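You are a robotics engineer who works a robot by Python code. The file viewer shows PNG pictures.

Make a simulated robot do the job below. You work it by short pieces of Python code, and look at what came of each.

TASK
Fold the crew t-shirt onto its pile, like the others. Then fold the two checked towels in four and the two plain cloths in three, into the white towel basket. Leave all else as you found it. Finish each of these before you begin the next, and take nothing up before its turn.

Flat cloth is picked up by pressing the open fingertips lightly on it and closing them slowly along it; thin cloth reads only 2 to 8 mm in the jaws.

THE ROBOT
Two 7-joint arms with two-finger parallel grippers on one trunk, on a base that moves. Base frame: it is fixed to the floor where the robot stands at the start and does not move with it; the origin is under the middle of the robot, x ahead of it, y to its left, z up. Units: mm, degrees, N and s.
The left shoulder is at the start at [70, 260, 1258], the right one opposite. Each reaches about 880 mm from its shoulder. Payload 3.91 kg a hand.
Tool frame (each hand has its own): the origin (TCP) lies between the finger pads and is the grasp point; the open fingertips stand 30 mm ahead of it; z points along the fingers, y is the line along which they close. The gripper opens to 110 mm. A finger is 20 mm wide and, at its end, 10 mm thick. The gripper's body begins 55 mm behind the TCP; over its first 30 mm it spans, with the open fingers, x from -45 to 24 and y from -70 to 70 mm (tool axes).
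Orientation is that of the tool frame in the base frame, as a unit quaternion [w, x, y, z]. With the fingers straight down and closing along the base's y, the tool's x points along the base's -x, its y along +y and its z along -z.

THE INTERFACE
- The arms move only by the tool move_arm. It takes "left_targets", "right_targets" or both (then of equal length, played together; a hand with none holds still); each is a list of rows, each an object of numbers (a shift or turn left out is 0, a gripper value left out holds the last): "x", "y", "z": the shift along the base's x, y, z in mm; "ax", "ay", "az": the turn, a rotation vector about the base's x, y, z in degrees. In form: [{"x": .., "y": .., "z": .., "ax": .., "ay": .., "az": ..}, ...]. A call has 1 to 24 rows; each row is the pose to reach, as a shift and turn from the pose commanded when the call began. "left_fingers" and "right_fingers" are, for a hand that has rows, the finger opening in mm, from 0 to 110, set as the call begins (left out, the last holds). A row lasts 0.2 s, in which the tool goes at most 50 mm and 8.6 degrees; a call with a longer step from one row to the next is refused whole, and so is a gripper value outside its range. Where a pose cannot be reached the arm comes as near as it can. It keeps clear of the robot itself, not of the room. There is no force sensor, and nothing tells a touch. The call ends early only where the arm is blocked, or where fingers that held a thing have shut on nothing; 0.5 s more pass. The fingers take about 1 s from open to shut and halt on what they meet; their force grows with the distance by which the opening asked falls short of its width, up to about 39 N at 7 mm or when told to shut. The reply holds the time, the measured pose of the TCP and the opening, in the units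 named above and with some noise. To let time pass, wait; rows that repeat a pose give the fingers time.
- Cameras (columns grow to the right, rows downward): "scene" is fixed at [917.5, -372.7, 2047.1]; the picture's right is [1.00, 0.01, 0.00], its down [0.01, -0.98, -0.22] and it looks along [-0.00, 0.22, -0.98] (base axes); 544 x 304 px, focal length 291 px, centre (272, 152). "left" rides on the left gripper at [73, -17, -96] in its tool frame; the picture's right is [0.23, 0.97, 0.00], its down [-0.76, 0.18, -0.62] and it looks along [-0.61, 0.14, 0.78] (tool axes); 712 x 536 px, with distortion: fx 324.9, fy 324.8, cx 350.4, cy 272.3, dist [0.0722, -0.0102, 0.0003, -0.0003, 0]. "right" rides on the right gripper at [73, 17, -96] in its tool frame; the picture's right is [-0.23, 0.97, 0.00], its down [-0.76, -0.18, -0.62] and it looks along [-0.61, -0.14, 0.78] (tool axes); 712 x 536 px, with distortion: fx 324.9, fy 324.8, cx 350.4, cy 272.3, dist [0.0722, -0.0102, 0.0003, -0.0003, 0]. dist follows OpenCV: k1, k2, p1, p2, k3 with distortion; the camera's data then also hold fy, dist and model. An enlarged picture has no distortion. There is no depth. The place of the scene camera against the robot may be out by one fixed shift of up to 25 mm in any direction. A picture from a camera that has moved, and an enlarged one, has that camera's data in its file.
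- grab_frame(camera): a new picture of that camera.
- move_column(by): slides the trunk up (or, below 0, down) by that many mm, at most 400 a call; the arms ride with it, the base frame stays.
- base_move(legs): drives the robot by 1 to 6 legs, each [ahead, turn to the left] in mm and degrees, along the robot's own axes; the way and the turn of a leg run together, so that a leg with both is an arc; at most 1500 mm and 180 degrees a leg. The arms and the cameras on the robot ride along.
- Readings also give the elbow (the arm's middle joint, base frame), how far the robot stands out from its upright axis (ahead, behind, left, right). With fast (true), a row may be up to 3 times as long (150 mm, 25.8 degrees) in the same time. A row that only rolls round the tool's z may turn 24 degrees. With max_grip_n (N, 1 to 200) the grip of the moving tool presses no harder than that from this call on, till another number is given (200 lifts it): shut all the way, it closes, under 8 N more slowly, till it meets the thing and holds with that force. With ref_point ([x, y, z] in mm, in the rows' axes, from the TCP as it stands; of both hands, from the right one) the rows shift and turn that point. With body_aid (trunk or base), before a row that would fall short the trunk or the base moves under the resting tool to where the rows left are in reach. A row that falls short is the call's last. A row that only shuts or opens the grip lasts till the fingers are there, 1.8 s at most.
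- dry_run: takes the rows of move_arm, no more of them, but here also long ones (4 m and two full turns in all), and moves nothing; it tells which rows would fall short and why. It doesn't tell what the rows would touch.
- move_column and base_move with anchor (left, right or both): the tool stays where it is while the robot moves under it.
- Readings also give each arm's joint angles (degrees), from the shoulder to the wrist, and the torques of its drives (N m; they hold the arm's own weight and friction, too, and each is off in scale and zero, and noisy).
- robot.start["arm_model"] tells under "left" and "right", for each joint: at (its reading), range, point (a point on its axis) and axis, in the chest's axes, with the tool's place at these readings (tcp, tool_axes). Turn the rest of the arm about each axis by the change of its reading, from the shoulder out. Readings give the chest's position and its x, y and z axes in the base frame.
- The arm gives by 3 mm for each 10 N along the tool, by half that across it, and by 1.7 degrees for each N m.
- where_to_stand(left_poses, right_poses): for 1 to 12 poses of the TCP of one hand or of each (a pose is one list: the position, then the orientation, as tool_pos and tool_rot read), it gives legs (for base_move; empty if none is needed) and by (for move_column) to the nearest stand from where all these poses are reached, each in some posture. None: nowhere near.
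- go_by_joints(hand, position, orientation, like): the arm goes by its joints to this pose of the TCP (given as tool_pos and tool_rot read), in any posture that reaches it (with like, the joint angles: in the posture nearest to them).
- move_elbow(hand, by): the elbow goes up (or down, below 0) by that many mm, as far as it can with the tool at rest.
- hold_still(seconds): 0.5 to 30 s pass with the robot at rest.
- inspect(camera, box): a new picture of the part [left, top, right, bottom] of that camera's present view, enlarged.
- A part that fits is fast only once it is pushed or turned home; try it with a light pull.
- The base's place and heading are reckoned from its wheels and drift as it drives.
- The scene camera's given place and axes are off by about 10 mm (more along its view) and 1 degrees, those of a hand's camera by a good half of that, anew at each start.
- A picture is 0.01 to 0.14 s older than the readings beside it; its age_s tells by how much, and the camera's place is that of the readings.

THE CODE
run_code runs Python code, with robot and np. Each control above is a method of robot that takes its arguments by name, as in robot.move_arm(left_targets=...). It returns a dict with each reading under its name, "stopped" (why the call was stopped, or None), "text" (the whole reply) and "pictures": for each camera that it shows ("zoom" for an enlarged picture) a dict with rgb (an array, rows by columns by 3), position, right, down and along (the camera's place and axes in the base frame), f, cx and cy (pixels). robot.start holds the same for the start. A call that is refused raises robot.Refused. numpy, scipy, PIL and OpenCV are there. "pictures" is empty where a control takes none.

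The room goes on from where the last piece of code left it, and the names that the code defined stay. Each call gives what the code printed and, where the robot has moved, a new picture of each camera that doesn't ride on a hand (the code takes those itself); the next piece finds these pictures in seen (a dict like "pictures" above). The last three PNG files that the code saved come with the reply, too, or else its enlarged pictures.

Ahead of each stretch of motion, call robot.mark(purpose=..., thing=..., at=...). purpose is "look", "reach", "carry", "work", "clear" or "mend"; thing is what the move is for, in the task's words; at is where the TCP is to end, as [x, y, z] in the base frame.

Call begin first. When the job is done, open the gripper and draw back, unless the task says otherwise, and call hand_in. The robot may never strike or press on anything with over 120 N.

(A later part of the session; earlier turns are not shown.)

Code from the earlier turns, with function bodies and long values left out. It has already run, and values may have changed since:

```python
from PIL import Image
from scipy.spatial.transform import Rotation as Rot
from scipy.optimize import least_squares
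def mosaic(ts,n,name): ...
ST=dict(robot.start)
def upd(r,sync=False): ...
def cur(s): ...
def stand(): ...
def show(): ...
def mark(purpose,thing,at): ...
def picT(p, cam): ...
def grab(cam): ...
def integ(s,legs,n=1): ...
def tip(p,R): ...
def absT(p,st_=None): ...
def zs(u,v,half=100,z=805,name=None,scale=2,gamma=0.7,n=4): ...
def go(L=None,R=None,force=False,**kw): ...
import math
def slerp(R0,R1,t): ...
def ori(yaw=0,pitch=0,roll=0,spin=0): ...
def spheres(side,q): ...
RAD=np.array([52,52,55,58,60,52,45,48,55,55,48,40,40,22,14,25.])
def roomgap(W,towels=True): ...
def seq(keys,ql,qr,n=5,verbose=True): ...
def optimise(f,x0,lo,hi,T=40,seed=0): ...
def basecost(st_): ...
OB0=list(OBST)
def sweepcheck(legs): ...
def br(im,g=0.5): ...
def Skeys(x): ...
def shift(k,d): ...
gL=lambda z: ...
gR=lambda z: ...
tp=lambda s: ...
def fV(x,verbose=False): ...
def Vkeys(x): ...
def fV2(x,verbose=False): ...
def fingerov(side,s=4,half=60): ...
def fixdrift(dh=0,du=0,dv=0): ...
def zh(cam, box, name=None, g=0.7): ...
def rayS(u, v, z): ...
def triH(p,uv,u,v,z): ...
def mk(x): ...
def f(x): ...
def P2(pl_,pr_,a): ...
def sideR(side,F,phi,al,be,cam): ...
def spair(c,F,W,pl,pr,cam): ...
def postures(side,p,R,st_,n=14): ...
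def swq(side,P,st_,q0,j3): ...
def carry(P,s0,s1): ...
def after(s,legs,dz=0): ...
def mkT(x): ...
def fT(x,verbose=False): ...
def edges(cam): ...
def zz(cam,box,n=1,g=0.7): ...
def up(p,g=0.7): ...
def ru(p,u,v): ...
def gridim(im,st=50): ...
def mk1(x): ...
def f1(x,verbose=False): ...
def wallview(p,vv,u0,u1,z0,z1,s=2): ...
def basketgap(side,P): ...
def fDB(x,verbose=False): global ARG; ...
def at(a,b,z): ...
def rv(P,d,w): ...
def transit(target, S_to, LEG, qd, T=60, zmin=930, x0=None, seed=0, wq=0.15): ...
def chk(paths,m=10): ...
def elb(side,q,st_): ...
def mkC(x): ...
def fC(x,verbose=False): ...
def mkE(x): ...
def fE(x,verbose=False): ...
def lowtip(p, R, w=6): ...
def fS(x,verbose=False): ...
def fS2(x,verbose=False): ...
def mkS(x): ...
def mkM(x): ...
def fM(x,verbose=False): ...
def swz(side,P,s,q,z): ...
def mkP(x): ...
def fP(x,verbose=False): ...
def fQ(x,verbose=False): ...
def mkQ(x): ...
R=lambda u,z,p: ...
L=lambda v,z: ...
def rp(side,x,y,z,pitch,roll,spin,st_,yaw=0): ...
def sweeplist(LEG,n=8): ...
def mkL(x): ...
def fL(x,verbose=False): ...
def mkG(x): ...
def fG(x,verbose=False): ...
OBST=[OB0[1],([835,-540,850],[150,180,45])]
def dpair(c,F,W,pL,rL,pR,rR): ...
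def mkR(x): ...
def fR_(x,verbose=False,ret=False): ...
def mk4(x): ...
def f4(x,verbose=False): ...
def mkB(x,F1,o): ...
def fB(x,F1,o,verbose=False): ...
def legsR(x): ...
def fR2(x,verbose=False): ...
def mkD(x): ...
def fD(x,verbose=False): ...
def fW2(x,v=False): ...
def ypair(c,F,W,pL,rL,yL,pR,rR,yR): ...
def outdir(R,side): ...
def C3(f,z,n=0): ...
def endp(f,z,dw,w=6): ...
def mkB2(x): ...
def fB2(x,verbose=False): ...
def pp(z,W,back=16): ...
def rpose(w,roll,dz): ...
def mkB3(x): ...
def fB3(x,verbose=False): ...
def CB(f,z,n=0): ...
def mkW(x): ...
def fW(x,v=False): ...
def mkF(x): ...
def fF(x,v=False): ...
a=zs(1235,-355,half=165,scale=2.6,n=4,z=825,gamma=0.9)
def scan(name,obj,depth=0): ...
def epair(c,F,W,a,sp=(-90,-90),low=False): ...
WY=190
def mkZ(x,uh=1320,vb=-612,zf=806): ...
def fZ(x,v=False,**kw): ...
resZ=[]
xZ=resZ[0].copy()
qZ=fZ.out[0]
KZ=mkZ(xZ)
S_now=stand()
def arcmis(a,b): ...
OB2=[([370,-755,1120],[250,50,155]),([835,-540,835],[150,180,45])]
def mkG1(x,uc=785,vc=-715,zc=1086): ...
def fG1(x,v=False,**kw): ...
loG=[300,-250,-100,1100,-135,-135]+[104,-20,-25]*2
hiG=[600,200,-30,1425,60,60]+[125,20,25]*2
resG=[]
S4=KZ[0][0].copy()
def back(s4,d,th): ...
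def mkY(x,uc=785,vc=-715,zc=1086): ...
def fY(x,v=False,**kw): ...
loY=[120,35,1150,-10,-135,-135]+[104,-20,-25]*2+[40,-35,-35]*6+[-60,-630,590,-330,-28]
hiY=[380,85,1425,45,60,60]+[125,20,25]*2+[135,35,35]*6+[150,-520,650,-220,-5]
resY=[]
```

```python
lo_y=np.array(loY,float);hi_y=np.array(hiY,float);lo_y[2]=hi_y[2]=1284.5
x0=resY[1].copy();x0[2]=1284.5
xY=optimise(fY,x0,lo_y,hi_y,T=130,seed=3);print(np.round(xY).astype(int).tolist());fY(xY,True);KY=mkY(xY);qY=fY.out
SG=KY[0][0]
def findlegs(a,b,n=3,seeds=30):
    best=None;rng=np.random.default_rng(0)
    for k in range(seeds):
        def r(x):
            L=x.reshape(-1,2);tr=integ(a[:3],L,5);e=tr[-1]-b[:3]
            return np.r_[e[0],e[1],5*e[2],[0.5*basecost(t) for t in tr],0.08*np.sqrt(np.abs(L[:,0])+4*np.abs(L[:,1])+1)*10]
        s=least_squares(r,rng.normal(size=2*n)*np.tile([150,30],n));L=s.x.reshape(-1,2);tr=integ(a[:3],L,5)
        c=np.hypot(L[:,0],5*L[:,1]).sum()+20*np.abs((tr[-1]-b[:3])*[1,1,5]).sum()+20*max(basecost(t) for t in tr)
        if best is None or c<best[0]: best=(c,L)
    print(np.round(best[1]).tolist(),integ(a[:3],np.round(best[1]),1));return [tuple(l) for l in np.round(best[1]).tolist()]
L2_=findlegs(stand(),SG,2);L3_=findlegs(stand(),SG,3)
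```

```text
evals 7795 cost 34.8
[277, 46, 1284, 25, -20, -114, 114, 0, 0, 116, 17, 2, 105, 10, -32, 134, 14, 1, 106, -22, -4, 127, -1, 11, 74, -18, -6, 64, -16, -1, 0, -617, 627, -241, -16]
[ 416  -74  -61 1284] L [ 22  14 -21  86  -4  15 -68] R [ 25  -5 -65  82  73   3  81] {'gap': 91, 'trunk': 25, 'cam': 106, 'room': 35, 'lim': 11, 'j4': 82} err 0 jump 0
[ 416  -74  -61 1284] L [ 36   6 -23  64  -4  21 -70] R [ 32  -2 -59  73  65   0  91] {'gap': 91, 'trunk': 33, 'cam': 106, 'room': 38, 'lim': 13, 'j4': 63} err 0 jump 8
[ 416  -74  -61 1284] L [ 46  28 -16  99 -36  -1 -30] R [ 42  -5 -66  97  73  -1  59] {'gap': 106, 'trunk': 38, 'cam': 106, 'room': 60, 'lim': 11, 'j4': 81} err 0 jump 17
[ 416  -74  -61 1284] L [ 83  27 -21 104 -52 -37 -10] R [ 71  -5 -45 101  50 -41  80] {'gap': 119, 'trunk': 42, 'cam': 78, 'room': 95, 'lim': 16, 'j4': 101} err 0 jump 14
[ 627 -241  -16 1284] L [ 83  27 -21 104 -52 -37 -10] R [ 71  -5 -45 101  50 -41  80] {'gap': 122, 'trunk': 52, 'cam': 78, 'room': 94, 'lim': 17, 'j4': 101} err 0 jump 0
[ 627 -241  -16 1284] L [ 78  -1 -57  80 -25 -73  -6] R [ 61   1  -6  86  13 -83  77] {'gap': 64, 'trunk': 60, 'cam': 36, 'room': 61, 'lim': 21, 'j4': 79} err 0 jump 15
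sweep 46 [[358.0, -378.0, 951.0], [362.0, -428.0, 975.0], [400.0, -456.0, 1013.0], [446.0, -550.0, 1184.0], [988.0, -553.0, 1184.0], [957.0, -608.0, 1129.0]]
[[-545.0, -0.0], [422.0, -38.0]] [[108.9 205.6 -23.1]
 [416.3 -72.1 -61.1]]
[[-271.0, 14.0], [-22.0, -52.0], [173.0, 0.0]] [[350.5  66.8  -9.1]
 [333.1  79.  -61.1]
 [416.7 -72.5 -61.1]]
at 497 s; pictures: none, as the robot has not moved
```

```python
OBST[:]=[([560,-755,1120],[370,50,155]),([835,-540,850],[150,180,45]),OB0[2]]
LEG=L3_;S_a=stand();S_to=after(S_a,LEG);qa=np.array(ST['left_joint angles']),np.array(ST['right_joint angles']);Cc=(cur('left'),cur('right'))
tr=[np.r_[t,S_a[3]] for t in integ(S_a[:3],LEG,5)];G0=KY[0][1:]
def mkT(x):
    A=tuple(rv(P,x[6*i:6*i+3],x[6*i+3:6*i+6]) for i,P in enumerate(G0));A0=tuple(carry(P,S_to,S_a) for P in A)
    M=tuple(rv(((c[0]+a[0])/2,slerp(c[1],a[1],0.5)),x[12+6*i:15+6*i],x[15+6*i:18+6*i]) for i,(c,a) in enumerate(zip(Cc,A0)))
    return [(S_a,*Cc),(S_a,*M),(S_a,*A0),(S_to,*A),(S_to,*G0)]
def fT(x,v=False):
    K=mkT(x);c,out=seq(K[:3],*qa,n=6,verbose=v);ql,qr=out[-1];a,b=spheres('left',ql),spheres('right',qr)
    g=min(min(roomgap(absT(a,t)),roomgap(absT(b,t))) for t in tr)
    c2,o2=seq(K[3:],ql,qr,n=3,verbose=v)
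    if v: print('sweep',round(g))
    ln=sum(np.linalg.norm(K[i][j][0]-K[i+1][j][0]) for i in (0,1,3) for j in (1,2));an=sum(np.degrees(Rot.from_matrix(K[i][j][1]@K[i+1][j][1].T).magnitude()) for i in (0,1,3) for j in (1,2))
    return c+c2+max(0,55-g)+0.15*(np.abs(o2[-1][0]-qY[0][0]).sum()+np.abs(o2[-1][1]-qY[0][1]).sum())+0.01*ln+0.03*an+sum(3*max(0,-5-q[1]) for a in out+o2 for q in a)
lo=[-80,40,20,-15,-15,-15]*2+[-150,-150,-80,-50,-50,-50]*2;hi=[60,140,130,15,15,15]*2+[150,150,200,50,50,50]*2
xT=optimise(fT,[-20,70,70,0,0,0]*2+[0,0,30,0,0,0]*2,lo,hi,T=100);print(np.round(xT).astype(int).tolist());fT(xT,True);KT=mkT(xT)
for k in KT: print(k[1][0],k[2][0])
```

```text
evals 4121 cost 57.6
[8, 44, 113, 15, 5, 8, -10, 42, 42, 10, 1, 5, -9, 67, 191, -15, 3, -36, 150, 8, -14, 6, -2, -28]
[ 610   -8  -23 1284] L [  45    3  -62  108  -45 -102  116] R [ 43  45 -49 114 -37 -45  83] {'gap': 95, 'trunk': 58, 'cam': 76, 'room': 58, 'lim': 12, 'j4': 108} err 0 jump 0
[ 610   -8  -23 1284] L [ 51  35 -23 133 -52 -40  67] R [ 40  -6 -58  73  63 -35  52] {'gap': 109, 'trunk': 38, 'cam': 75, 'room': 38, 'lim': 8, 'j4': 72} err 0 jump 24
[ 610   -8  -23 1284] L [ 24  18 -17 116  -7 -33 -58] R [ 24  -5 -69 103  76 -11  66] {'gap': 103, 'trunk': 25, 'cam': 70, 'room': 28, 'lim': 8, 'j4': 79} err 0 jump 23
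[ 417  -72  -61 1284] L [ 24  18 -17 116  -7 -33 -58] R [ 24  -5 -69 103  76 -11  66] {'gap': 103, 'trunk': 25, 'cam': 88, 'room': 105, 'lim': 8, 'j4': 103} err 0 jump 0
[ 417  -72  -61 1284] L [ 22  13 -21  86  -4  15 -68] R [ 26  -5 -67  82  74   2  81] {'gap': 91, 'trunk': 29, 'cam': 99, 'room': 20, 'lim': 8, 'j4': 81} err 0 jump 16
sweep 56
[1092.1 -244.5 1016.4] [1089.6 -440.  1015.9]
[1174.6 -101.4 1285.2] [1247.8 -327.3 1044.5]
[1274.1  -93.2 1172.7] [1106.  -230.3 1101.1]
[ 887.6 -548.2 1172.7] [ 670.6 -552.7 1101.1]
[ 880.  -592.6 1059.8] [ 680.2 -594.6 1059.4]
at 497 s; pictures: none, as the robot has not moved
```

```python
mark('reach','yellow plain cloth',KY[1][2][0])
D=go(L=[KT[1][1],KT[2][1]],R=[KT[1][2],KT[2][2]],dry=True)
go(L=[KT[1][1],KT[2][1]],R=[KT[1][2],KT[2][2]],lf=76,rf=76,step=45,astep=8)
g,col=sweepcheck(LEG)
a=zs(1235,-370,half=165,scale=2.2,n=1,z=825,gamma=0.9);Image.fromarray(a).save('b.png')
```

```text
left q min [  24.    7.  -60.  114.  -57. -101.  -59.] max [ 55.  34. -15. 136.  -9. -33. 112.] end [ 24.  17. -16. 116.  -9. -33. -59.] elbow [976. 107. 963.] [1107.  287. 1105.]
right q min [ 24.  -6. -69.  73. -27. -54.  46.] max [ 40.  41. -49. 113.  76. -11.  79.] end [ 24.  -5. -69. 103.  76. -11.  66.] elbow [ 676. -569.  946.] [ 828. -283. 1068.]
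18 rows; left hand would fall short: row 6, 7, 8, 9, 10, 11, 12, 13, 14, 15, 16, 17, 18 (row 6: joint 5, 7 at its end (1 is at the shoulder); short by 12.0 mm and 3.0 degrees; another posture of the arm reaches the last pose; with body_aid the robot looks for a place from which the rows are in reach)
Traceback (most recent call last):
  File "code289", line 3, in <module>
    go(L=[KT[1][1],KT[2][1]],R=[KT[1][2],KT[2][2]],lf=76,rf=76,step=45,astep=8)
    ~~^^^^^^^^^^^^^^^^^^^^^^^^^^^^^^^^^^^^^^^^^^^^^^^^^^^^^^^^^^^^^^^^^^^^^^^^^
  File "code62", line 25, in go
    return _go2(L=L,R=R,**kw)
  File "code20", line 10, in go
    if 'fall short' in r['text']: raise RuntimeError('dry run: '+r['text'])
                                  ^^^^^^^^^^^^^^^^^^^^^^^^^^^^^^^^^^^^^^^^^
RuntimeError: dry run: left hand would fall short: row 6, 7, 8, 9, 10, 11, 12, 13, 14, 15, 16, 17, 18 (row 6: joint 5, 7 at its end (1 is at the shoulder); short by 12.0 mm and 3.0 degrees; another posture of the arm reaches the last pose; with body_aid the robot looks for a place from which the rows are in reach)
at 497 s; pictures: scene
```

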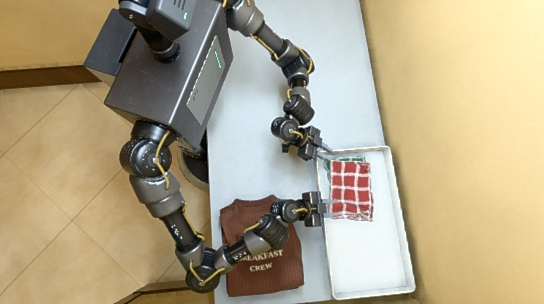

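```python
def fT2(x,v=False):
    K=mkT(x);c=fT(x,v)
    Kd=[K[0]]+[(S_a,*[((1-t)*K[i][j][0]+t*K[i+1][j][0],slerp(K[i][j][1],K[i+1][j][1],t)) for j in (1,2)]) for i in (0,1) for t in (0.33,0.67,1)]
    _,out=seq(Kd,*qa,n=2,verbose=False)
    return c+sum(1.0*max(0,a[0][3]-116)+0.7*max(0,abs(a[0][4])-48) for a in out)
x0=xT.copy();x0[12:18]=[80,20,60,0,0,0]
xT2=optimise(fT2,x0,lo,hi,T=100,seed=1);print(np.round(xT2).astype(int).tolist());fT2(xT2,True);KT=mkT(xT2)
D=go(L=[KT[1][1],KT[2][1]],R=[KT[1][2],KT[2][2]],dry=True)
```

```text
evals 2743 cost 76.3
[23, 47, 86, 15, 12, -7, 7, 68, 49, 12, 3, 11, 141, 81, 129, -19, 31, -22, 150, -11, -77, 13, 3, -31]
[ 610   -8  -23 1284] L [  45    3  -62  108  -45 -102  116] R [ 43  45 -49 114 -37 -45  83] {'gap': 95, 'trunk': 58, 'cam': 76, 'room': 58, 'lim': 12, 'j4': 108} err 0 jump 0
[ 610   -8  -23 1284] L [ 55  39 -30 100 -48 -20  78] R [ 38  -5 -58  69  58 -40  65] {'gap': 113, 'trunk': 39, 'cam': 81, 'room': 33, 'lim': 18, 'j4': 68} err 0 jump 22
[ 610   -8  -23 1284] L [ 33  40 -40 108   2 -13 -28] R [ 25  -5 -72 107  75 -17  64] {'gap': 134, 'trunk': 25, 'cam': 91, 'room': 24, 'lim': 8, 'j4': 78} err 0 jump 19
[ 417  -72  -61 1284] L [ 33  40 -40 108   2 -13 -28] R [ 25  -5 -72 107  75 -17  64] {'gap': 138, 'trunk': 25, 'cam': 99, 'room': 125, 'lim': 8, 'j4': 107} err 0 jump 0
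[ 417  -72  -61 1284] L [ 29  24 -45  85  20  13 -54] R [ 27  -4 -69  82  76   1  82] {'gap': 91, 'trunk': 31, 'cam': 104, 'room': 16, 'lim': 7, 'j4': 81} err 0 jump 11
sweep 56
left q min [ 33.   7. -58. 100. -51. -97. -28.] max [ 55.  41. -30. 118.   2. -13. 113.] end [ 33.  40. -40. 108.   2. -13. -28.] elbow [1036.  114. 1030.] [1109.  340. 1135.]
right q min [ 25.  -5. -72.  69. -29. -54.  56.] max [ 41.  41. -49. 113.  75. -17.  81.] end [ 25.  -5. -72. 107.  75. -17.  64.] elbow [ 675. -570.  948.] [ 819. -283. 1069.]
21 rows; every row is in reach
at 497 s; pictures: scene
```

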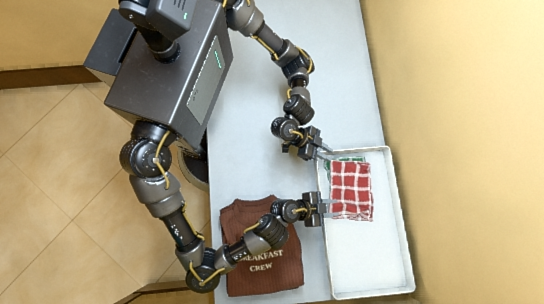

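```python
go(L=[KT[1][1],KT[2][1]],R=[KT[1][2],KT[2][2]],lf=76,rf=76,step=45,astep=8)
g,col=sweepcheck(LEG)
a=zs(1235,-370,half=165,scale=2.2,n=1,z=825,gamma=0.9);Image.fromarray(a).save('b.png')
```

```text
l pos [1286.3  -81.4 1143.5] err [ 1.4  0.5 -2.1] z-axis [ 56 -81  17] w 75.9 q [ 35  42 -44 108   6 -12 -26] elbow [1041  345 1056]
r pos [1103.5 -198.9 1107.4] err [ 0.1  0.8 -0.5] z-axis [ 91 -35  21] w 75.9 q [ 21  -6 -68 108  70 -15  62] elbow [ 734 -270  941]
stand [ 610.2   -8.2  -23.1 1284.6] t 501.5
legs [(-271.0, 14.0), (-22.0, -52.0), (173.0, 0.0)] room gap 60 column u 571 end [416.7 -72.5 -61.1]
at 502 s; pictures: scene, b.png
```

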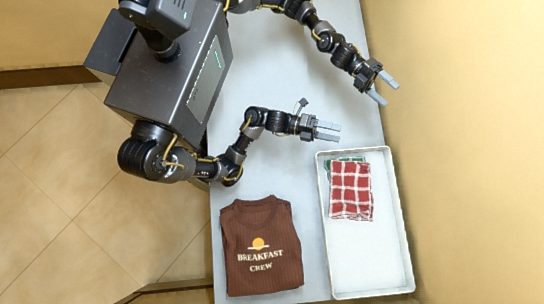

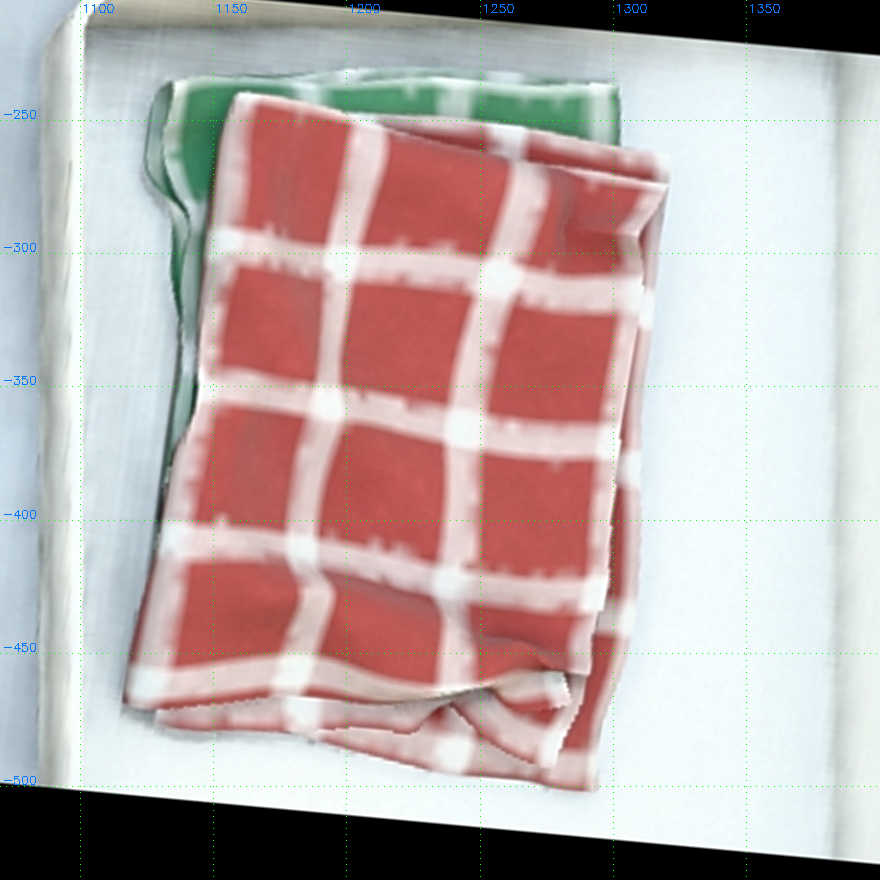

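```python
r=upd(robot.base_move(legs=[list(l) for l in LEG]),True);fixdrift(-0.85);show()
YL=grab('left');YR=grab('right')
mosaic([(255*(np.rot90(np.asarray(p['rgb']),1)/255.)**0.8).astype('uint8') for p in (YL,YR)],2,'a.png')
mosaic([fingerov('left',3,80),fingerov('right',3,80)],2,'c.png')
```

```text
l pos [ 906.7 -551.3 1144. ] err [0. 0. 0.] z-axis [ -6 -98  17] w 75.9 q [ 35  42 -44 108   6 -12 -26] elbow [ 977  -66 1055]
r pos [ 690.3 -530.7 1108. ] err [0. 0. 0.] z-axis [ 50 -84  22] w 75.9 q [ 25  -5 -73 107  76 -17  63] elbow [ 359 -382  948]
stand [ 418.2  -79.3  -60.9 1284.1] t 508.2
left mm per shown px 0.159
right mm per shown px 0.165
at 508 s; pictures: scene, a.png, c.png
```

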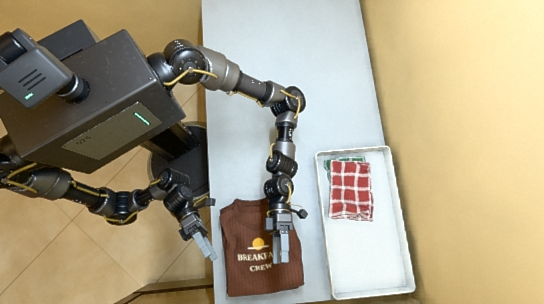

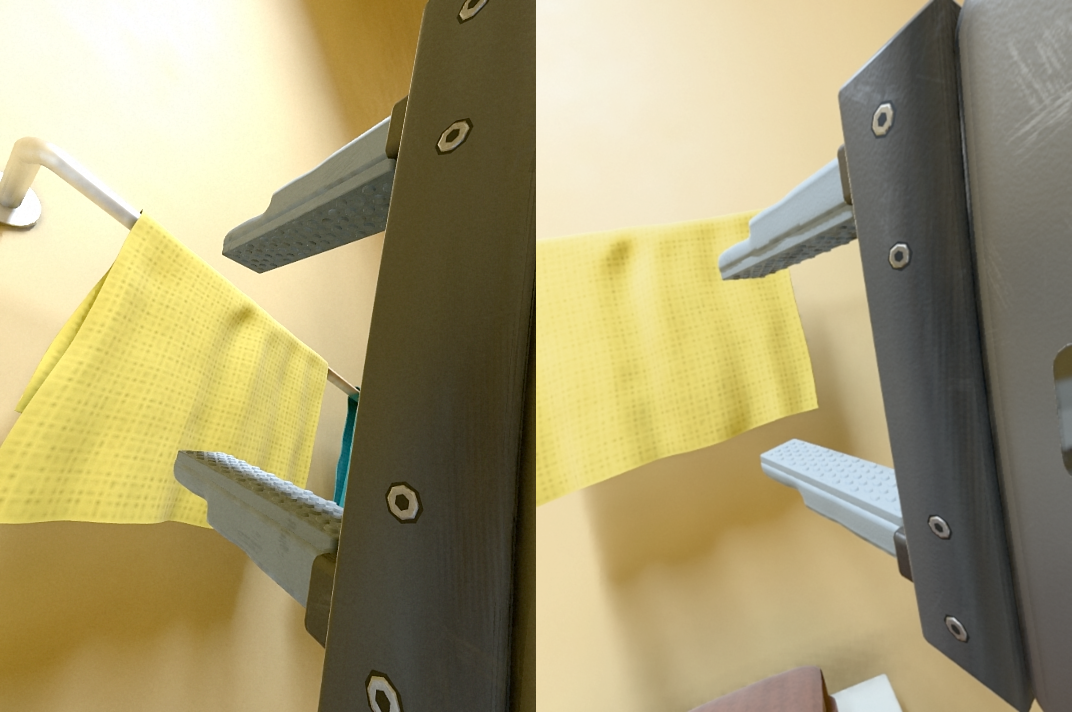

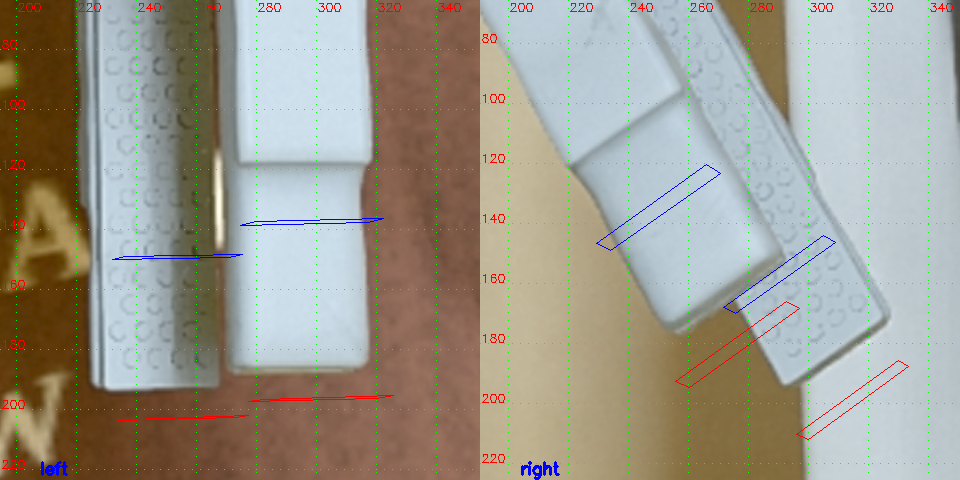

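```python
fixdrift(-0.6,1.5,10.5)
YL=picT(grab('left'),'left');YR=picT(grab('right'),'right')
print(YL['position'],YR['position'])
mosaic([wallview(YL,-703,520,1020,1000,1320,2),wallview(YR,-703,520,1020,1000,1320,2)],1,'a.png')
```

```text
[ 967.7 -472.1 1097.8] [ 700.7 -404.6 1098.2]
at 508 s; pictures: a.png
```

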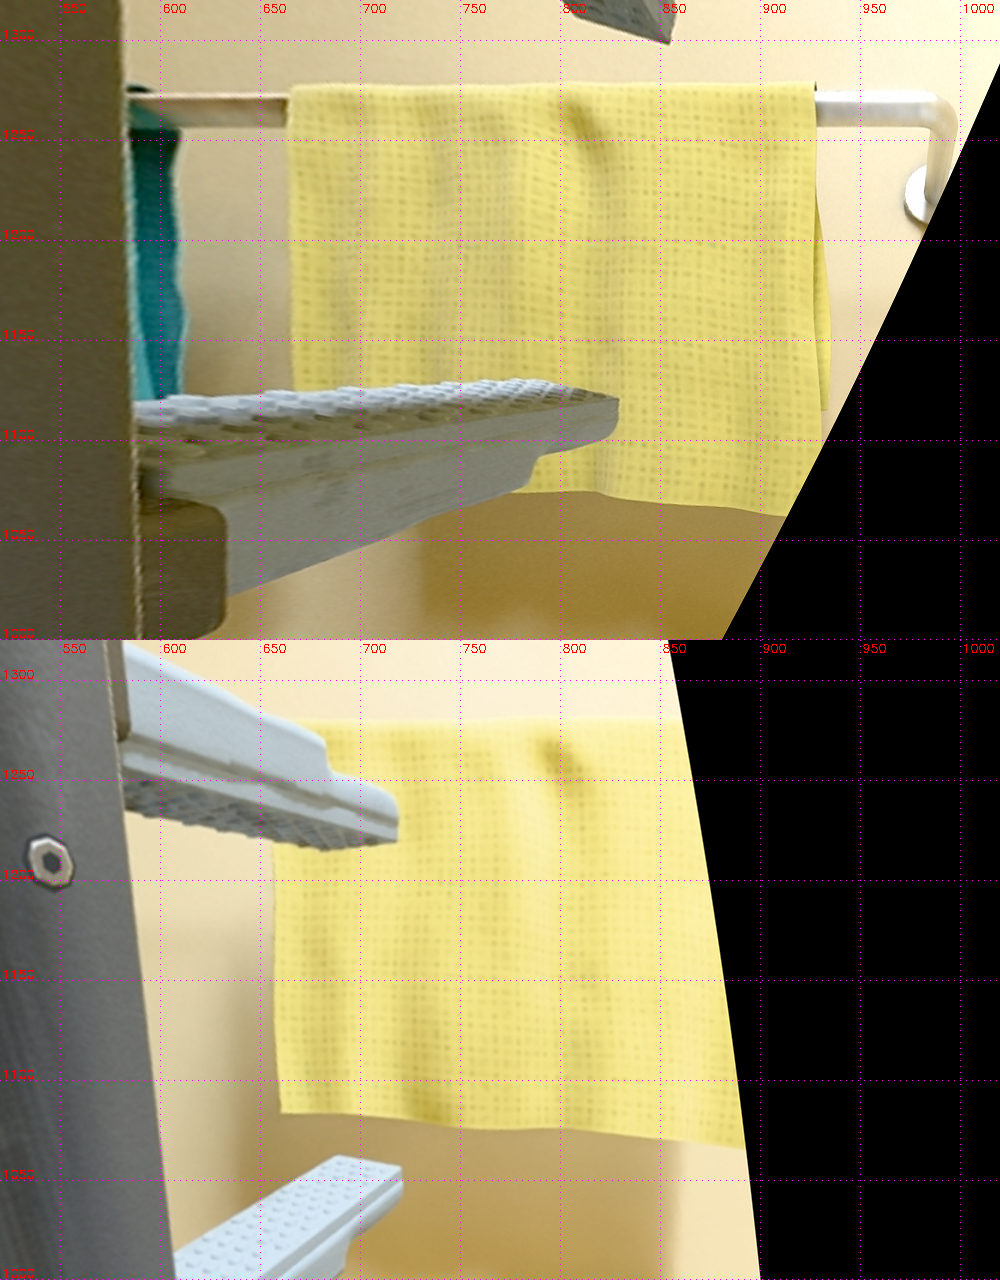

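```python
OB2=[([380,-755,1120],[240,50,155]),([835,-540,835],[150,180,45])];OBST[:]=OB2
S=stand();print(S);qa=np.array(ST['left_joint angles']),np.array(ST['right_joint angles'])
TL=np.array([893,-723,1091.]);TR=np.array([695,-721,1109.]);WY=200
def gp(a,d): return tip(TL+d,ori(-90+a[2],a[0],a[1],-90)),tip(TR+d,ori(-90+a[5],a[3],a[4],-90))
def mkY2(x):
    X=np.array(x[:24]).reshape(4,6);LG=[(x[27],x[28])];s4=after(S,LG);uc=794
    P2=epair((uc+x[24],x[25],1560),-90+x[26],WY,X[2])
    return [(S,cur('left'),cur('right')),(S,*gp(X[0],[0,80,-14])),(S,*gp(X[0],[0,0,-6])),(S,*epair((uc,-610,1290),-90,WY,X[1])),(S,*P2),(s4,*(carry(P,S,s4) for P in P2)),(s4,*epair((1335,-612,1280),0,WY,X[3]))]
def fY2(x,v=False):
    K=mkY2(x);X=np.array(x[:24]).reshape(4,6);s4=K[-1][0]
    c,out=seq(K[:5],*qa,n=3,verbose=v)
    ql,qr=out[-1];a,b=spheres('left',ql),spheres('right',qr)
    tr=[np.r_[t,S[3]] for t in integ(S[:3],[(x[27],x[28])],3)]
    g=min(min(roomgap(absT(a,t)),roomgap(absT(b,t))) for t in tr[:2]);c+=max(0,45-g)+sum(basecost(t) for t in tr)
    c2,o2=seq(K[5:],ql,qr,n=4,verbose=v);out+=o2
    if v: print('sweep',round(g),[np.round(elb('right',a[1],k[0])).tolist() for a,k in zip(out,K)]);fY2.out=out
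    c+=c2+sum(3*max(0,-6-q[1]) for a in out for q in a)+0.03*abs(x[24])+0.1*abs(x[26])+0.1*np.abs(s4[:2]-S4[:2]).sum()+0.6*abs(s4[2]-S4[2])
    c+=0.1*(np.abs(o2[-1][0]-qZ[0])[[2,6]].sum()+np.abs(o2[-1][1]-qZ[1])[[2,6]].sum())
    return c+1.0*np.abs(X[0,[0,3]]-117).sum()+0.4*np.abs(X[0,[1,2,4,5]]).sum()+0.1*np.abs(X[1:,[1,2,4,5]]).sum()+0.03*np.abs(X[3,[0,3]]-40).sum()+0.04*np.abs(X[1:3,[0,3]]-100).sum()
loY2=[104,-20,-25]*2+[40,-35,-35]*6+[-60,-630,-10,200,25];hiY2=[125,20,25]*2+[135,35,35]*6+[150,-520,45,350,60]
xY2=optimise(fY2,np.r_[xY[6:32],xY[3],xY[0],xY[1]],loY2,hiY2,T=120);print(np.round(xY2).astype(int).tolist());fY2(xY2,True);KY=mkY2(xY2)
```

```text
[ 419.7  -68.8  -61.4 1284.1]
evals 6509 cost 45.0
[114, 0, 0, 117, 17, 0, 105, 3, -24, 129, 12, 6, 105, -29, -1, 125, 0, 9, 82, -15, -16, 62, -17, -1, 12, -621, 24, 264, 46]
[ 420  -69  -61 1284] L [ 35  42 -44 108   6 -12 -26] R [ 25  -5 -73 107  76 -17  63] {'gap': 138, 'trunk': 25, 'cam': 99, 'room': 145, 'lim': 7, 'j4': 107} err 0 jump 0
[ 420  -69  -61 1284] L [ 34  23 -49  79  22  15 -49] R [ 30  -5 -67  80  76  -1  81] {'gap': 97, 'trunk': 31, 'cam': 104, 'room': 35, 'lim': 8, 'j4': 78} err 0 jump 11
[ 420  -69  -61 1284] L [ 44  13 -48  58  20  21 -48] R [ 36  -3 -61  71  69  -3  91] {'gap': 97, 'trunk': 37, 'cam': 107, 'room': 39, 'lim': 10, 'j4': 58} err 0 jump 7
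[ 420  -69  -61 1284] L [ 56  42 -45  98 -10   4 -20] R [ 44  -5 -68 100  76  -7  61] {'gap': 113, 'trunk': 39, 'cam': 105, 'room': 63, 'lim': 8, 'j4': 78} err 0 jump 20
[ 420  -69  -61 1284] L [ 93  40 -43 100 -37 -23  -3] R [ 74  -5 -46  98  50 -44  82] {'gap': 135, 'trunk': 43, 'cam': 91, 'room': 96, 'lim': 13, 'j4': 97} err 0 jump 14
[ 621 -229  -16 1284] L [ 93  40 -43 100 -37 -23  -3] R [ 74  -5 -46  98  50 -44  82] {'gap': 138, 'trunk': 52, 'cam': 91, 'room': 80, 'lim': 17, 'j4': 97} err 0 jump 0
[ 621 -229  -16 1284] L [ 82   4 -70  82 -14 -62  -6] R [ 63   2  -6  82  12 -82  77] {'gap': 85, 'trunk': 64, 'cam': 50, 'room': 59, 'lim': 23, 'j4': 81} err 0 jump 14
sweep 51 [[358.0, -370.0, 948.0], [375.0, -399.0, 967.0], [377.0, -438.0, 989.0], [405.0, -460.0, 1021.0], [449.0, -548.0, 1199.0], [986.0, -541.0, 1199.0], [954.0, -603.0, 1143.0]]
at 508 s; pictures: none, as the robot has not moved
```

```python
go(L=[KY[1][1]],R=[KY[1][2]],step=30,astep=7)
YL2=picT(grab('left'),'left');YR2=picT(grab('right'),'right');print(YL2['position'],YR2['position'])
mosaic([wallview(YL2,-710,560,1000,1020,1200,2.4),wallview(YR2,-710,560,1000,1020,1200,2.4)],1,'a.png')
mosaic([(255*(np.rot90(np.asarray(p['rgb']),1)/255.)**0.9).astype('uint8') for p in (YL2,YR2)],2,'b.png')
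```

```text
l pos [ 893.  -617.5 1064.2] err [-0.2 -1.9 -0.6] z-axis [ -1 -91  41] w 75.9 q [ 34  23 -48  79  22  15 -49] elbow [ 897 -137 1000]
r pos [ 686.1 -616.9 1081.5] err [-0.2 -1.5 -0.5] z-axis [ 30 -85  43] w 75.9 q [ 26  -7 -60  82  68   4  78] elbow [ 372 -377  957]
stand [ 419.7  -68.8  -61.4 1283.9] t 509.4
[ 958.3 -547.8 1012.8] [ 725.7 -509.4 1047.1]
at 509 s; pictures: scene, a.png, b.png
```

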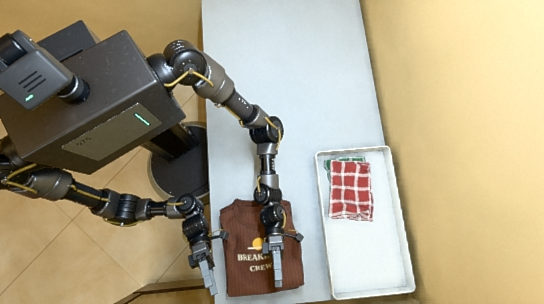

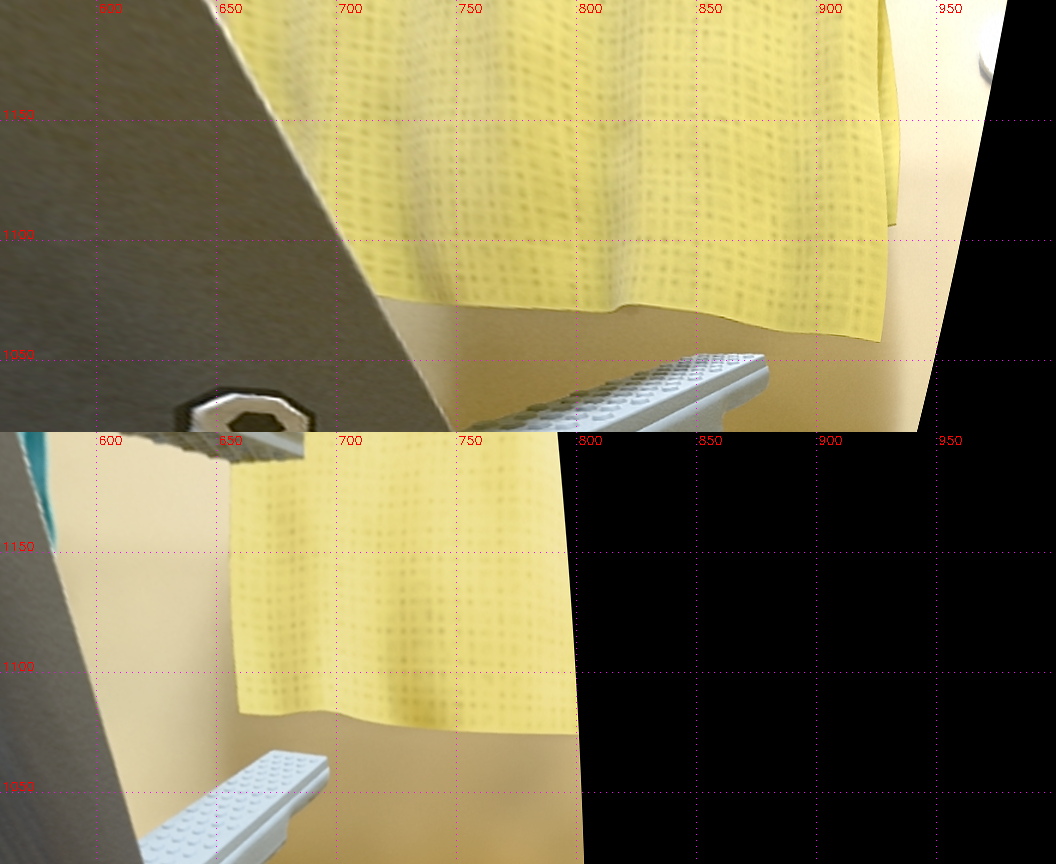

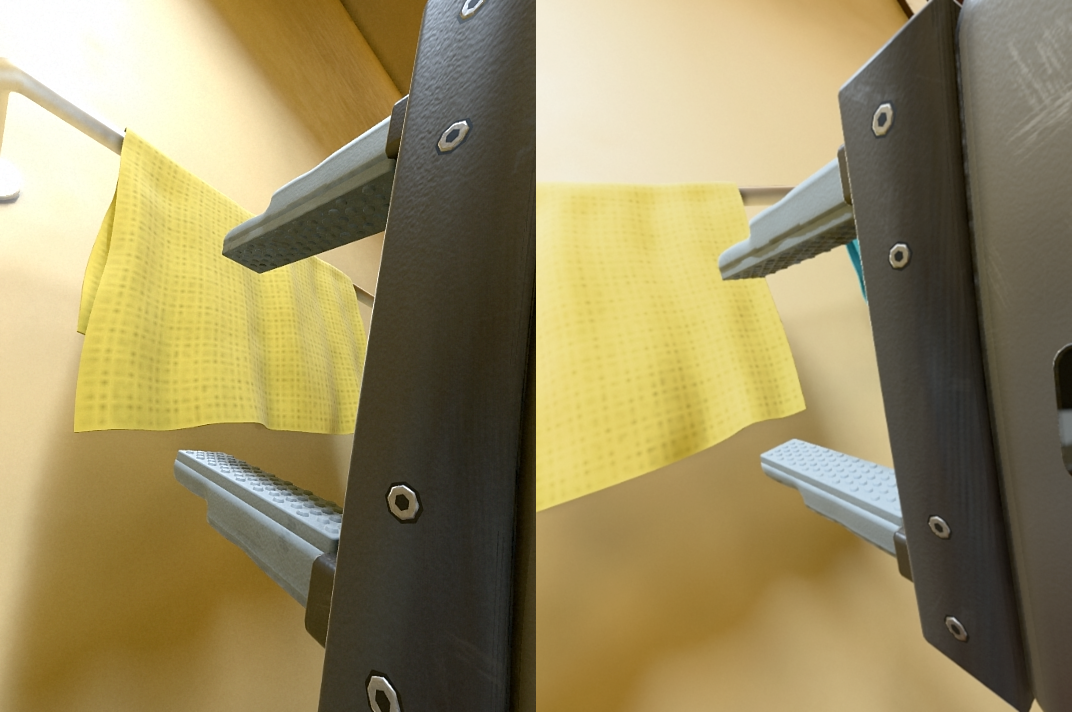

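```python
mosaic([wallview(YL,-808,200,1100,1200,2000,0.9),wallview(YL2,-808,200,1100,1200,2000,0.9)],2,'a.png')
zl=picT(robot.inspect(camera='left',box=[500,250,712,500])['pictures']['zoom'],'left')
zr=picT(robot.inspect(camera='right',box=[560,280,712,450])['pictures']['zoom'],'right')
mosaic([gridim((255*(np.asarray(p['rgb'])/255.)**0.6).astype('uint8')) for p in (zl,zr)],2,'b.png')
```

```text
at 509 s; pictures: a.png, b.png
```

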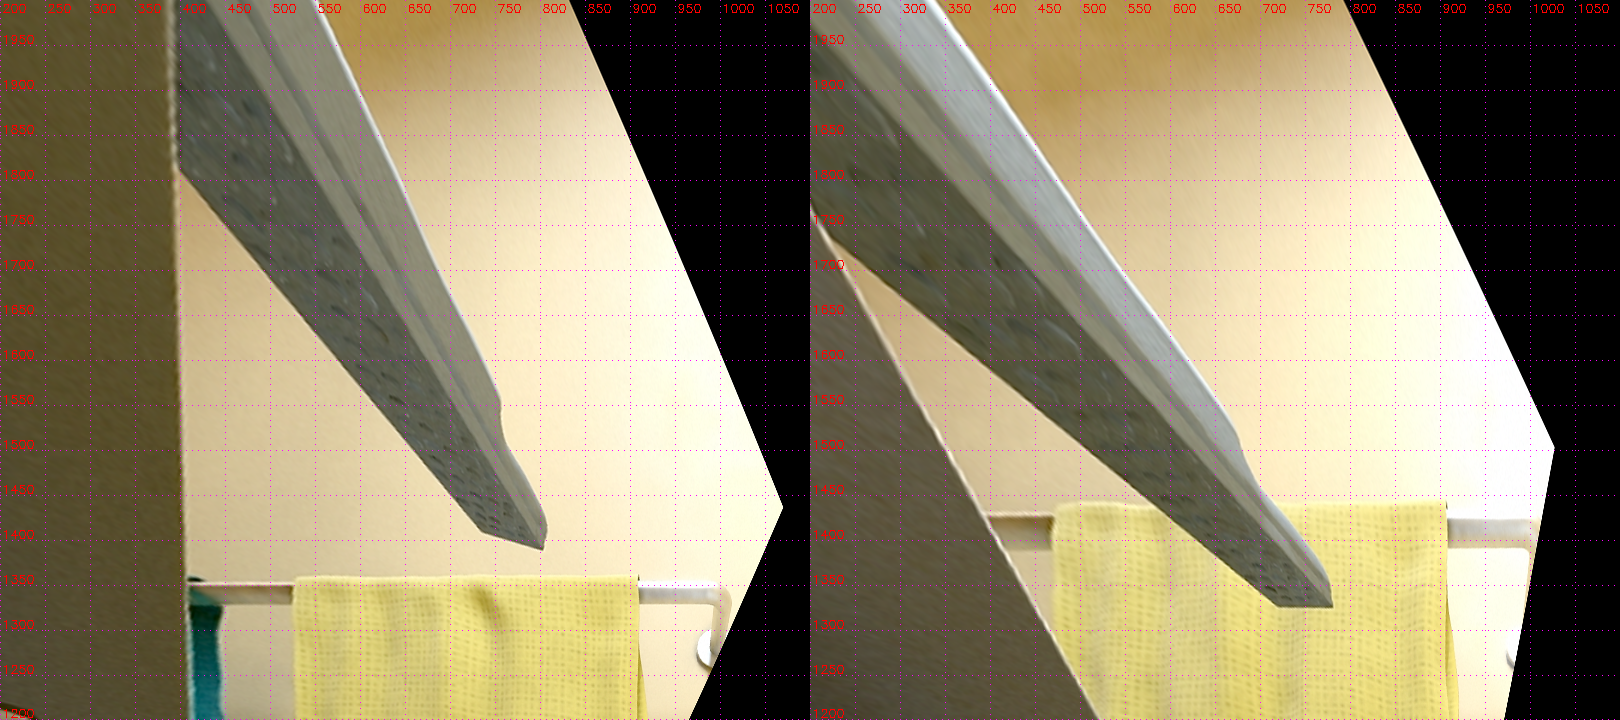

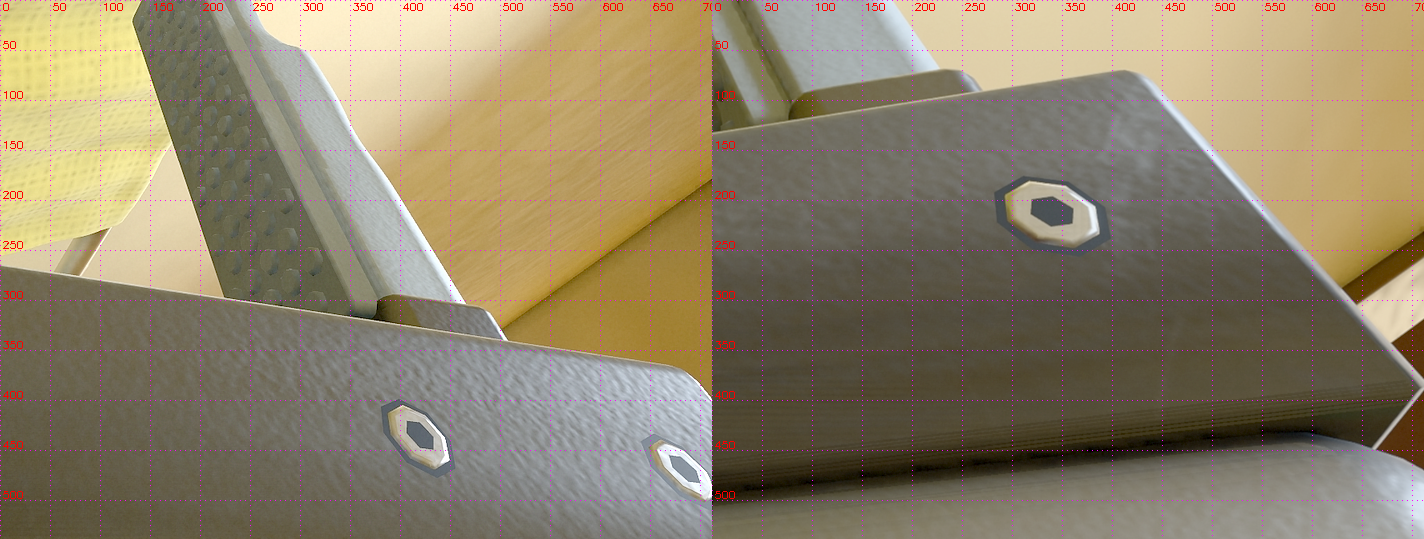

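```python
TL=np.array([893,-726,1088.]);TR=np.array([695,-718,1106.]);aG=xY2[:6]
A=gp(aG,[0,0,-7]);B=gp(aG,[0,4,0])
go(L=[A[0]],R=[A[1]],lf=64,rf=64,step=28,quiet=True)
go(L=[B[0],B[0]],R=[B[1],B[1]],lf=42,rf=42,step=10)
def hv(name='a.png',box=[200,130,520,370],g=0.9,k=1):
    mosaic([(255*(np.rot90(np.asarray(robot.inspect(camera=c,box=box)['pictures']['zoom']['rgb']),k)/255.)**g).astype('uint8') for c in ('left','right')],2,name)
hv()
```

```text
l pos [ 893.9 -694.  1075.5] err [ 0.7  0.6 -0.3] z-axis [ -1 -91  41] w 40.5 q [ 44  13 -48  60  20  21 -48] elbow [ 867 -215 1027]
r pos [ 686.4 -689.3 1091.9] err [ 0.1 -0.9 -1.1] z-axis [ 29 -85  43] w 43.2 q [ 32  -5 -54  74  63   2  86] elbow [ 379 -417  977]
stand [ 419.7  -68.8  -61.4 1283.9] t 513.0
at 513 s; pictures: scene, a.png
```

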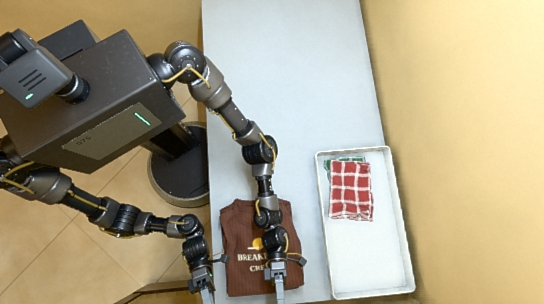

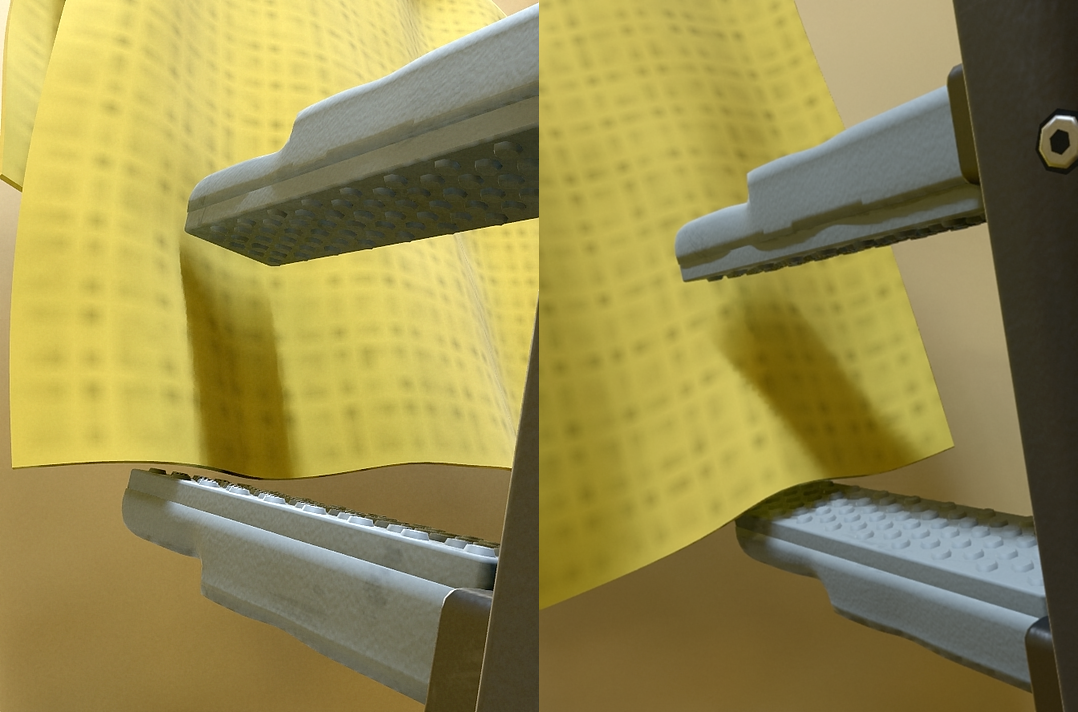

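```python
TR=TR+[-1,-12,2];TL=TL+[0,-1,0];A=gp(aG,[0,10,-6]);B=gp(aG,[0,3,-2]);B0=gp(aG,[0,4,0])
go(L=[B0[0],B0[0]],R=[A[1],B[1]],step=8)
hv()
```

```text
l pos [ 894.2 -695.4 1076.2] err [0.9 0.2 0.4] z-axis [ -1 -91  41] w 40.5 q [ 44  13 -48  59  20  21 -48] elbow [ 866 -217 1028]
r pos [ 685.3 -702.6 1092.4] err [ 0.  -1.2 -0.6] z-axis [ 29 -85  43] w 43.2 q [ 33  -5 -53  72  62   2  87] elbow [ 379 -423  981]
stand [ 419.7  -68.8  -61.4 1283.9] t 514.0
at 514 s; pictures: scene, a.png
```

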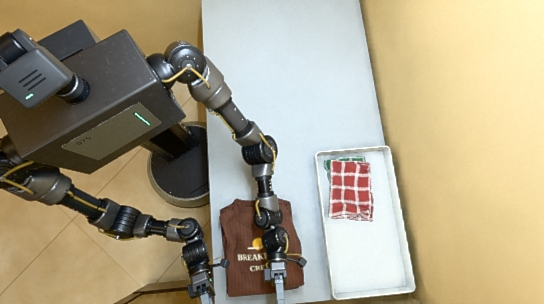

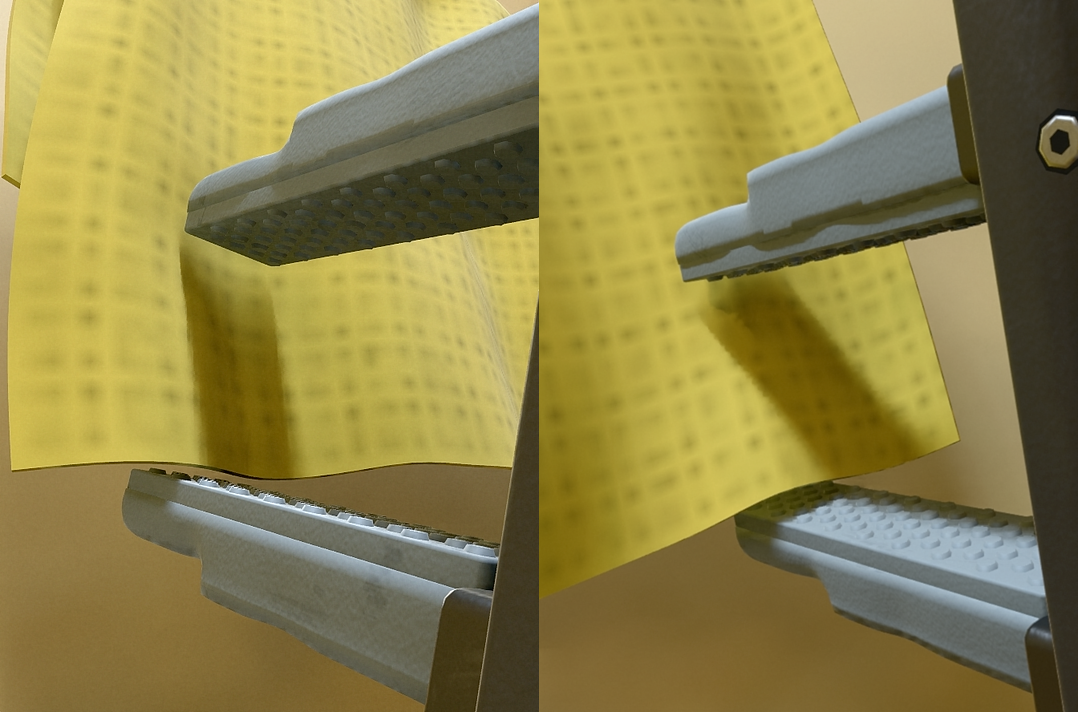

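```python
def upv(P): y=P[1][:,1];return y*np.sign(y[2])
cL,cR=cur('left'),cur('right')
a=[(cL[0]+upv(cL)*11+[0,-3,-1],cL[1]),(cR[0]+upv(cR)*10+[0,3,-1],cR[1])]
b=[(P[0]+[0,5,13],P[1]) for P in a]
go(L=[a[0],a[0],a[0],b[0]],R=[a[1],a[1],a[1],b[1]],lf=63,rf=63,step=[14,14,14,5])
hv()
```

```text
l pos [ 894.1 -688.6 1097.7] err [ 0.8  0.6 -0.1] z-axis [ -1 -91  41] w 63.5 q [ 44  15 -48  65  19  16 -48] elbow [ 878 -207 1030]
r pos [ 685.1 -689.8 1113. ] err [-0.2 -0.9 -0.9] z-axis [ 29 -85  43] w 63.2 q [ 33  -5 -54  78  63  -1  82] elbow [ 378 -423  980]
stand [ 419.7  -68.8  -61.4 1283.9] t 515.8
at 516 s; pictures: scene, a.png
```

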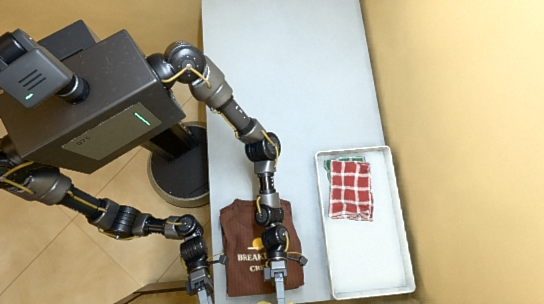

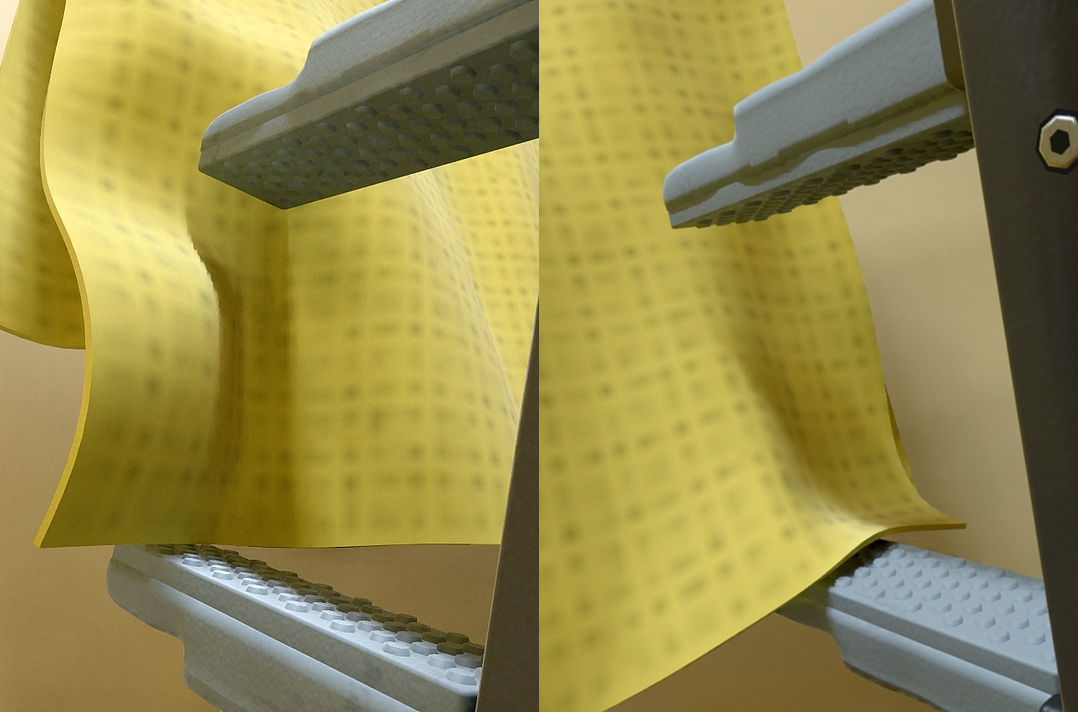

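```python
cL,cR=cur('left'),cur('right')
p0=cL[0]+upv(cL)*10
go(L=[(p0+[0,0,-17],cL[1]),(p0+[0,-15,-17],cL[1]),(p0+[0,-12,-9],cL[1]),(p0+[0,0,-1],cL[1])],lf=84,step=[7,8,5,5])
hv(box=[170,110,550,400])
```

```text
l pos [ 894.1 -684.2 1106.1] err [0.8 0.8 0.2] z-axis [ -1 -91  41] w 84.4 q [ 43  16 -48  68  18  14 -48] elbow [ 884 -203 1030]
r pos [ 685.4 -690.  1112.9] err [ 0.1 -1.2 -1. ] z-axis [ 29 -85  43] w 63.2 q [ 33  -5 -54  78  63  -1  82] elbow [ 378 -423  980]
stand [ 419.7  -68.8  -61.4 1283.9] t 518.5
at 519 s; pictures: scene, a.png
```

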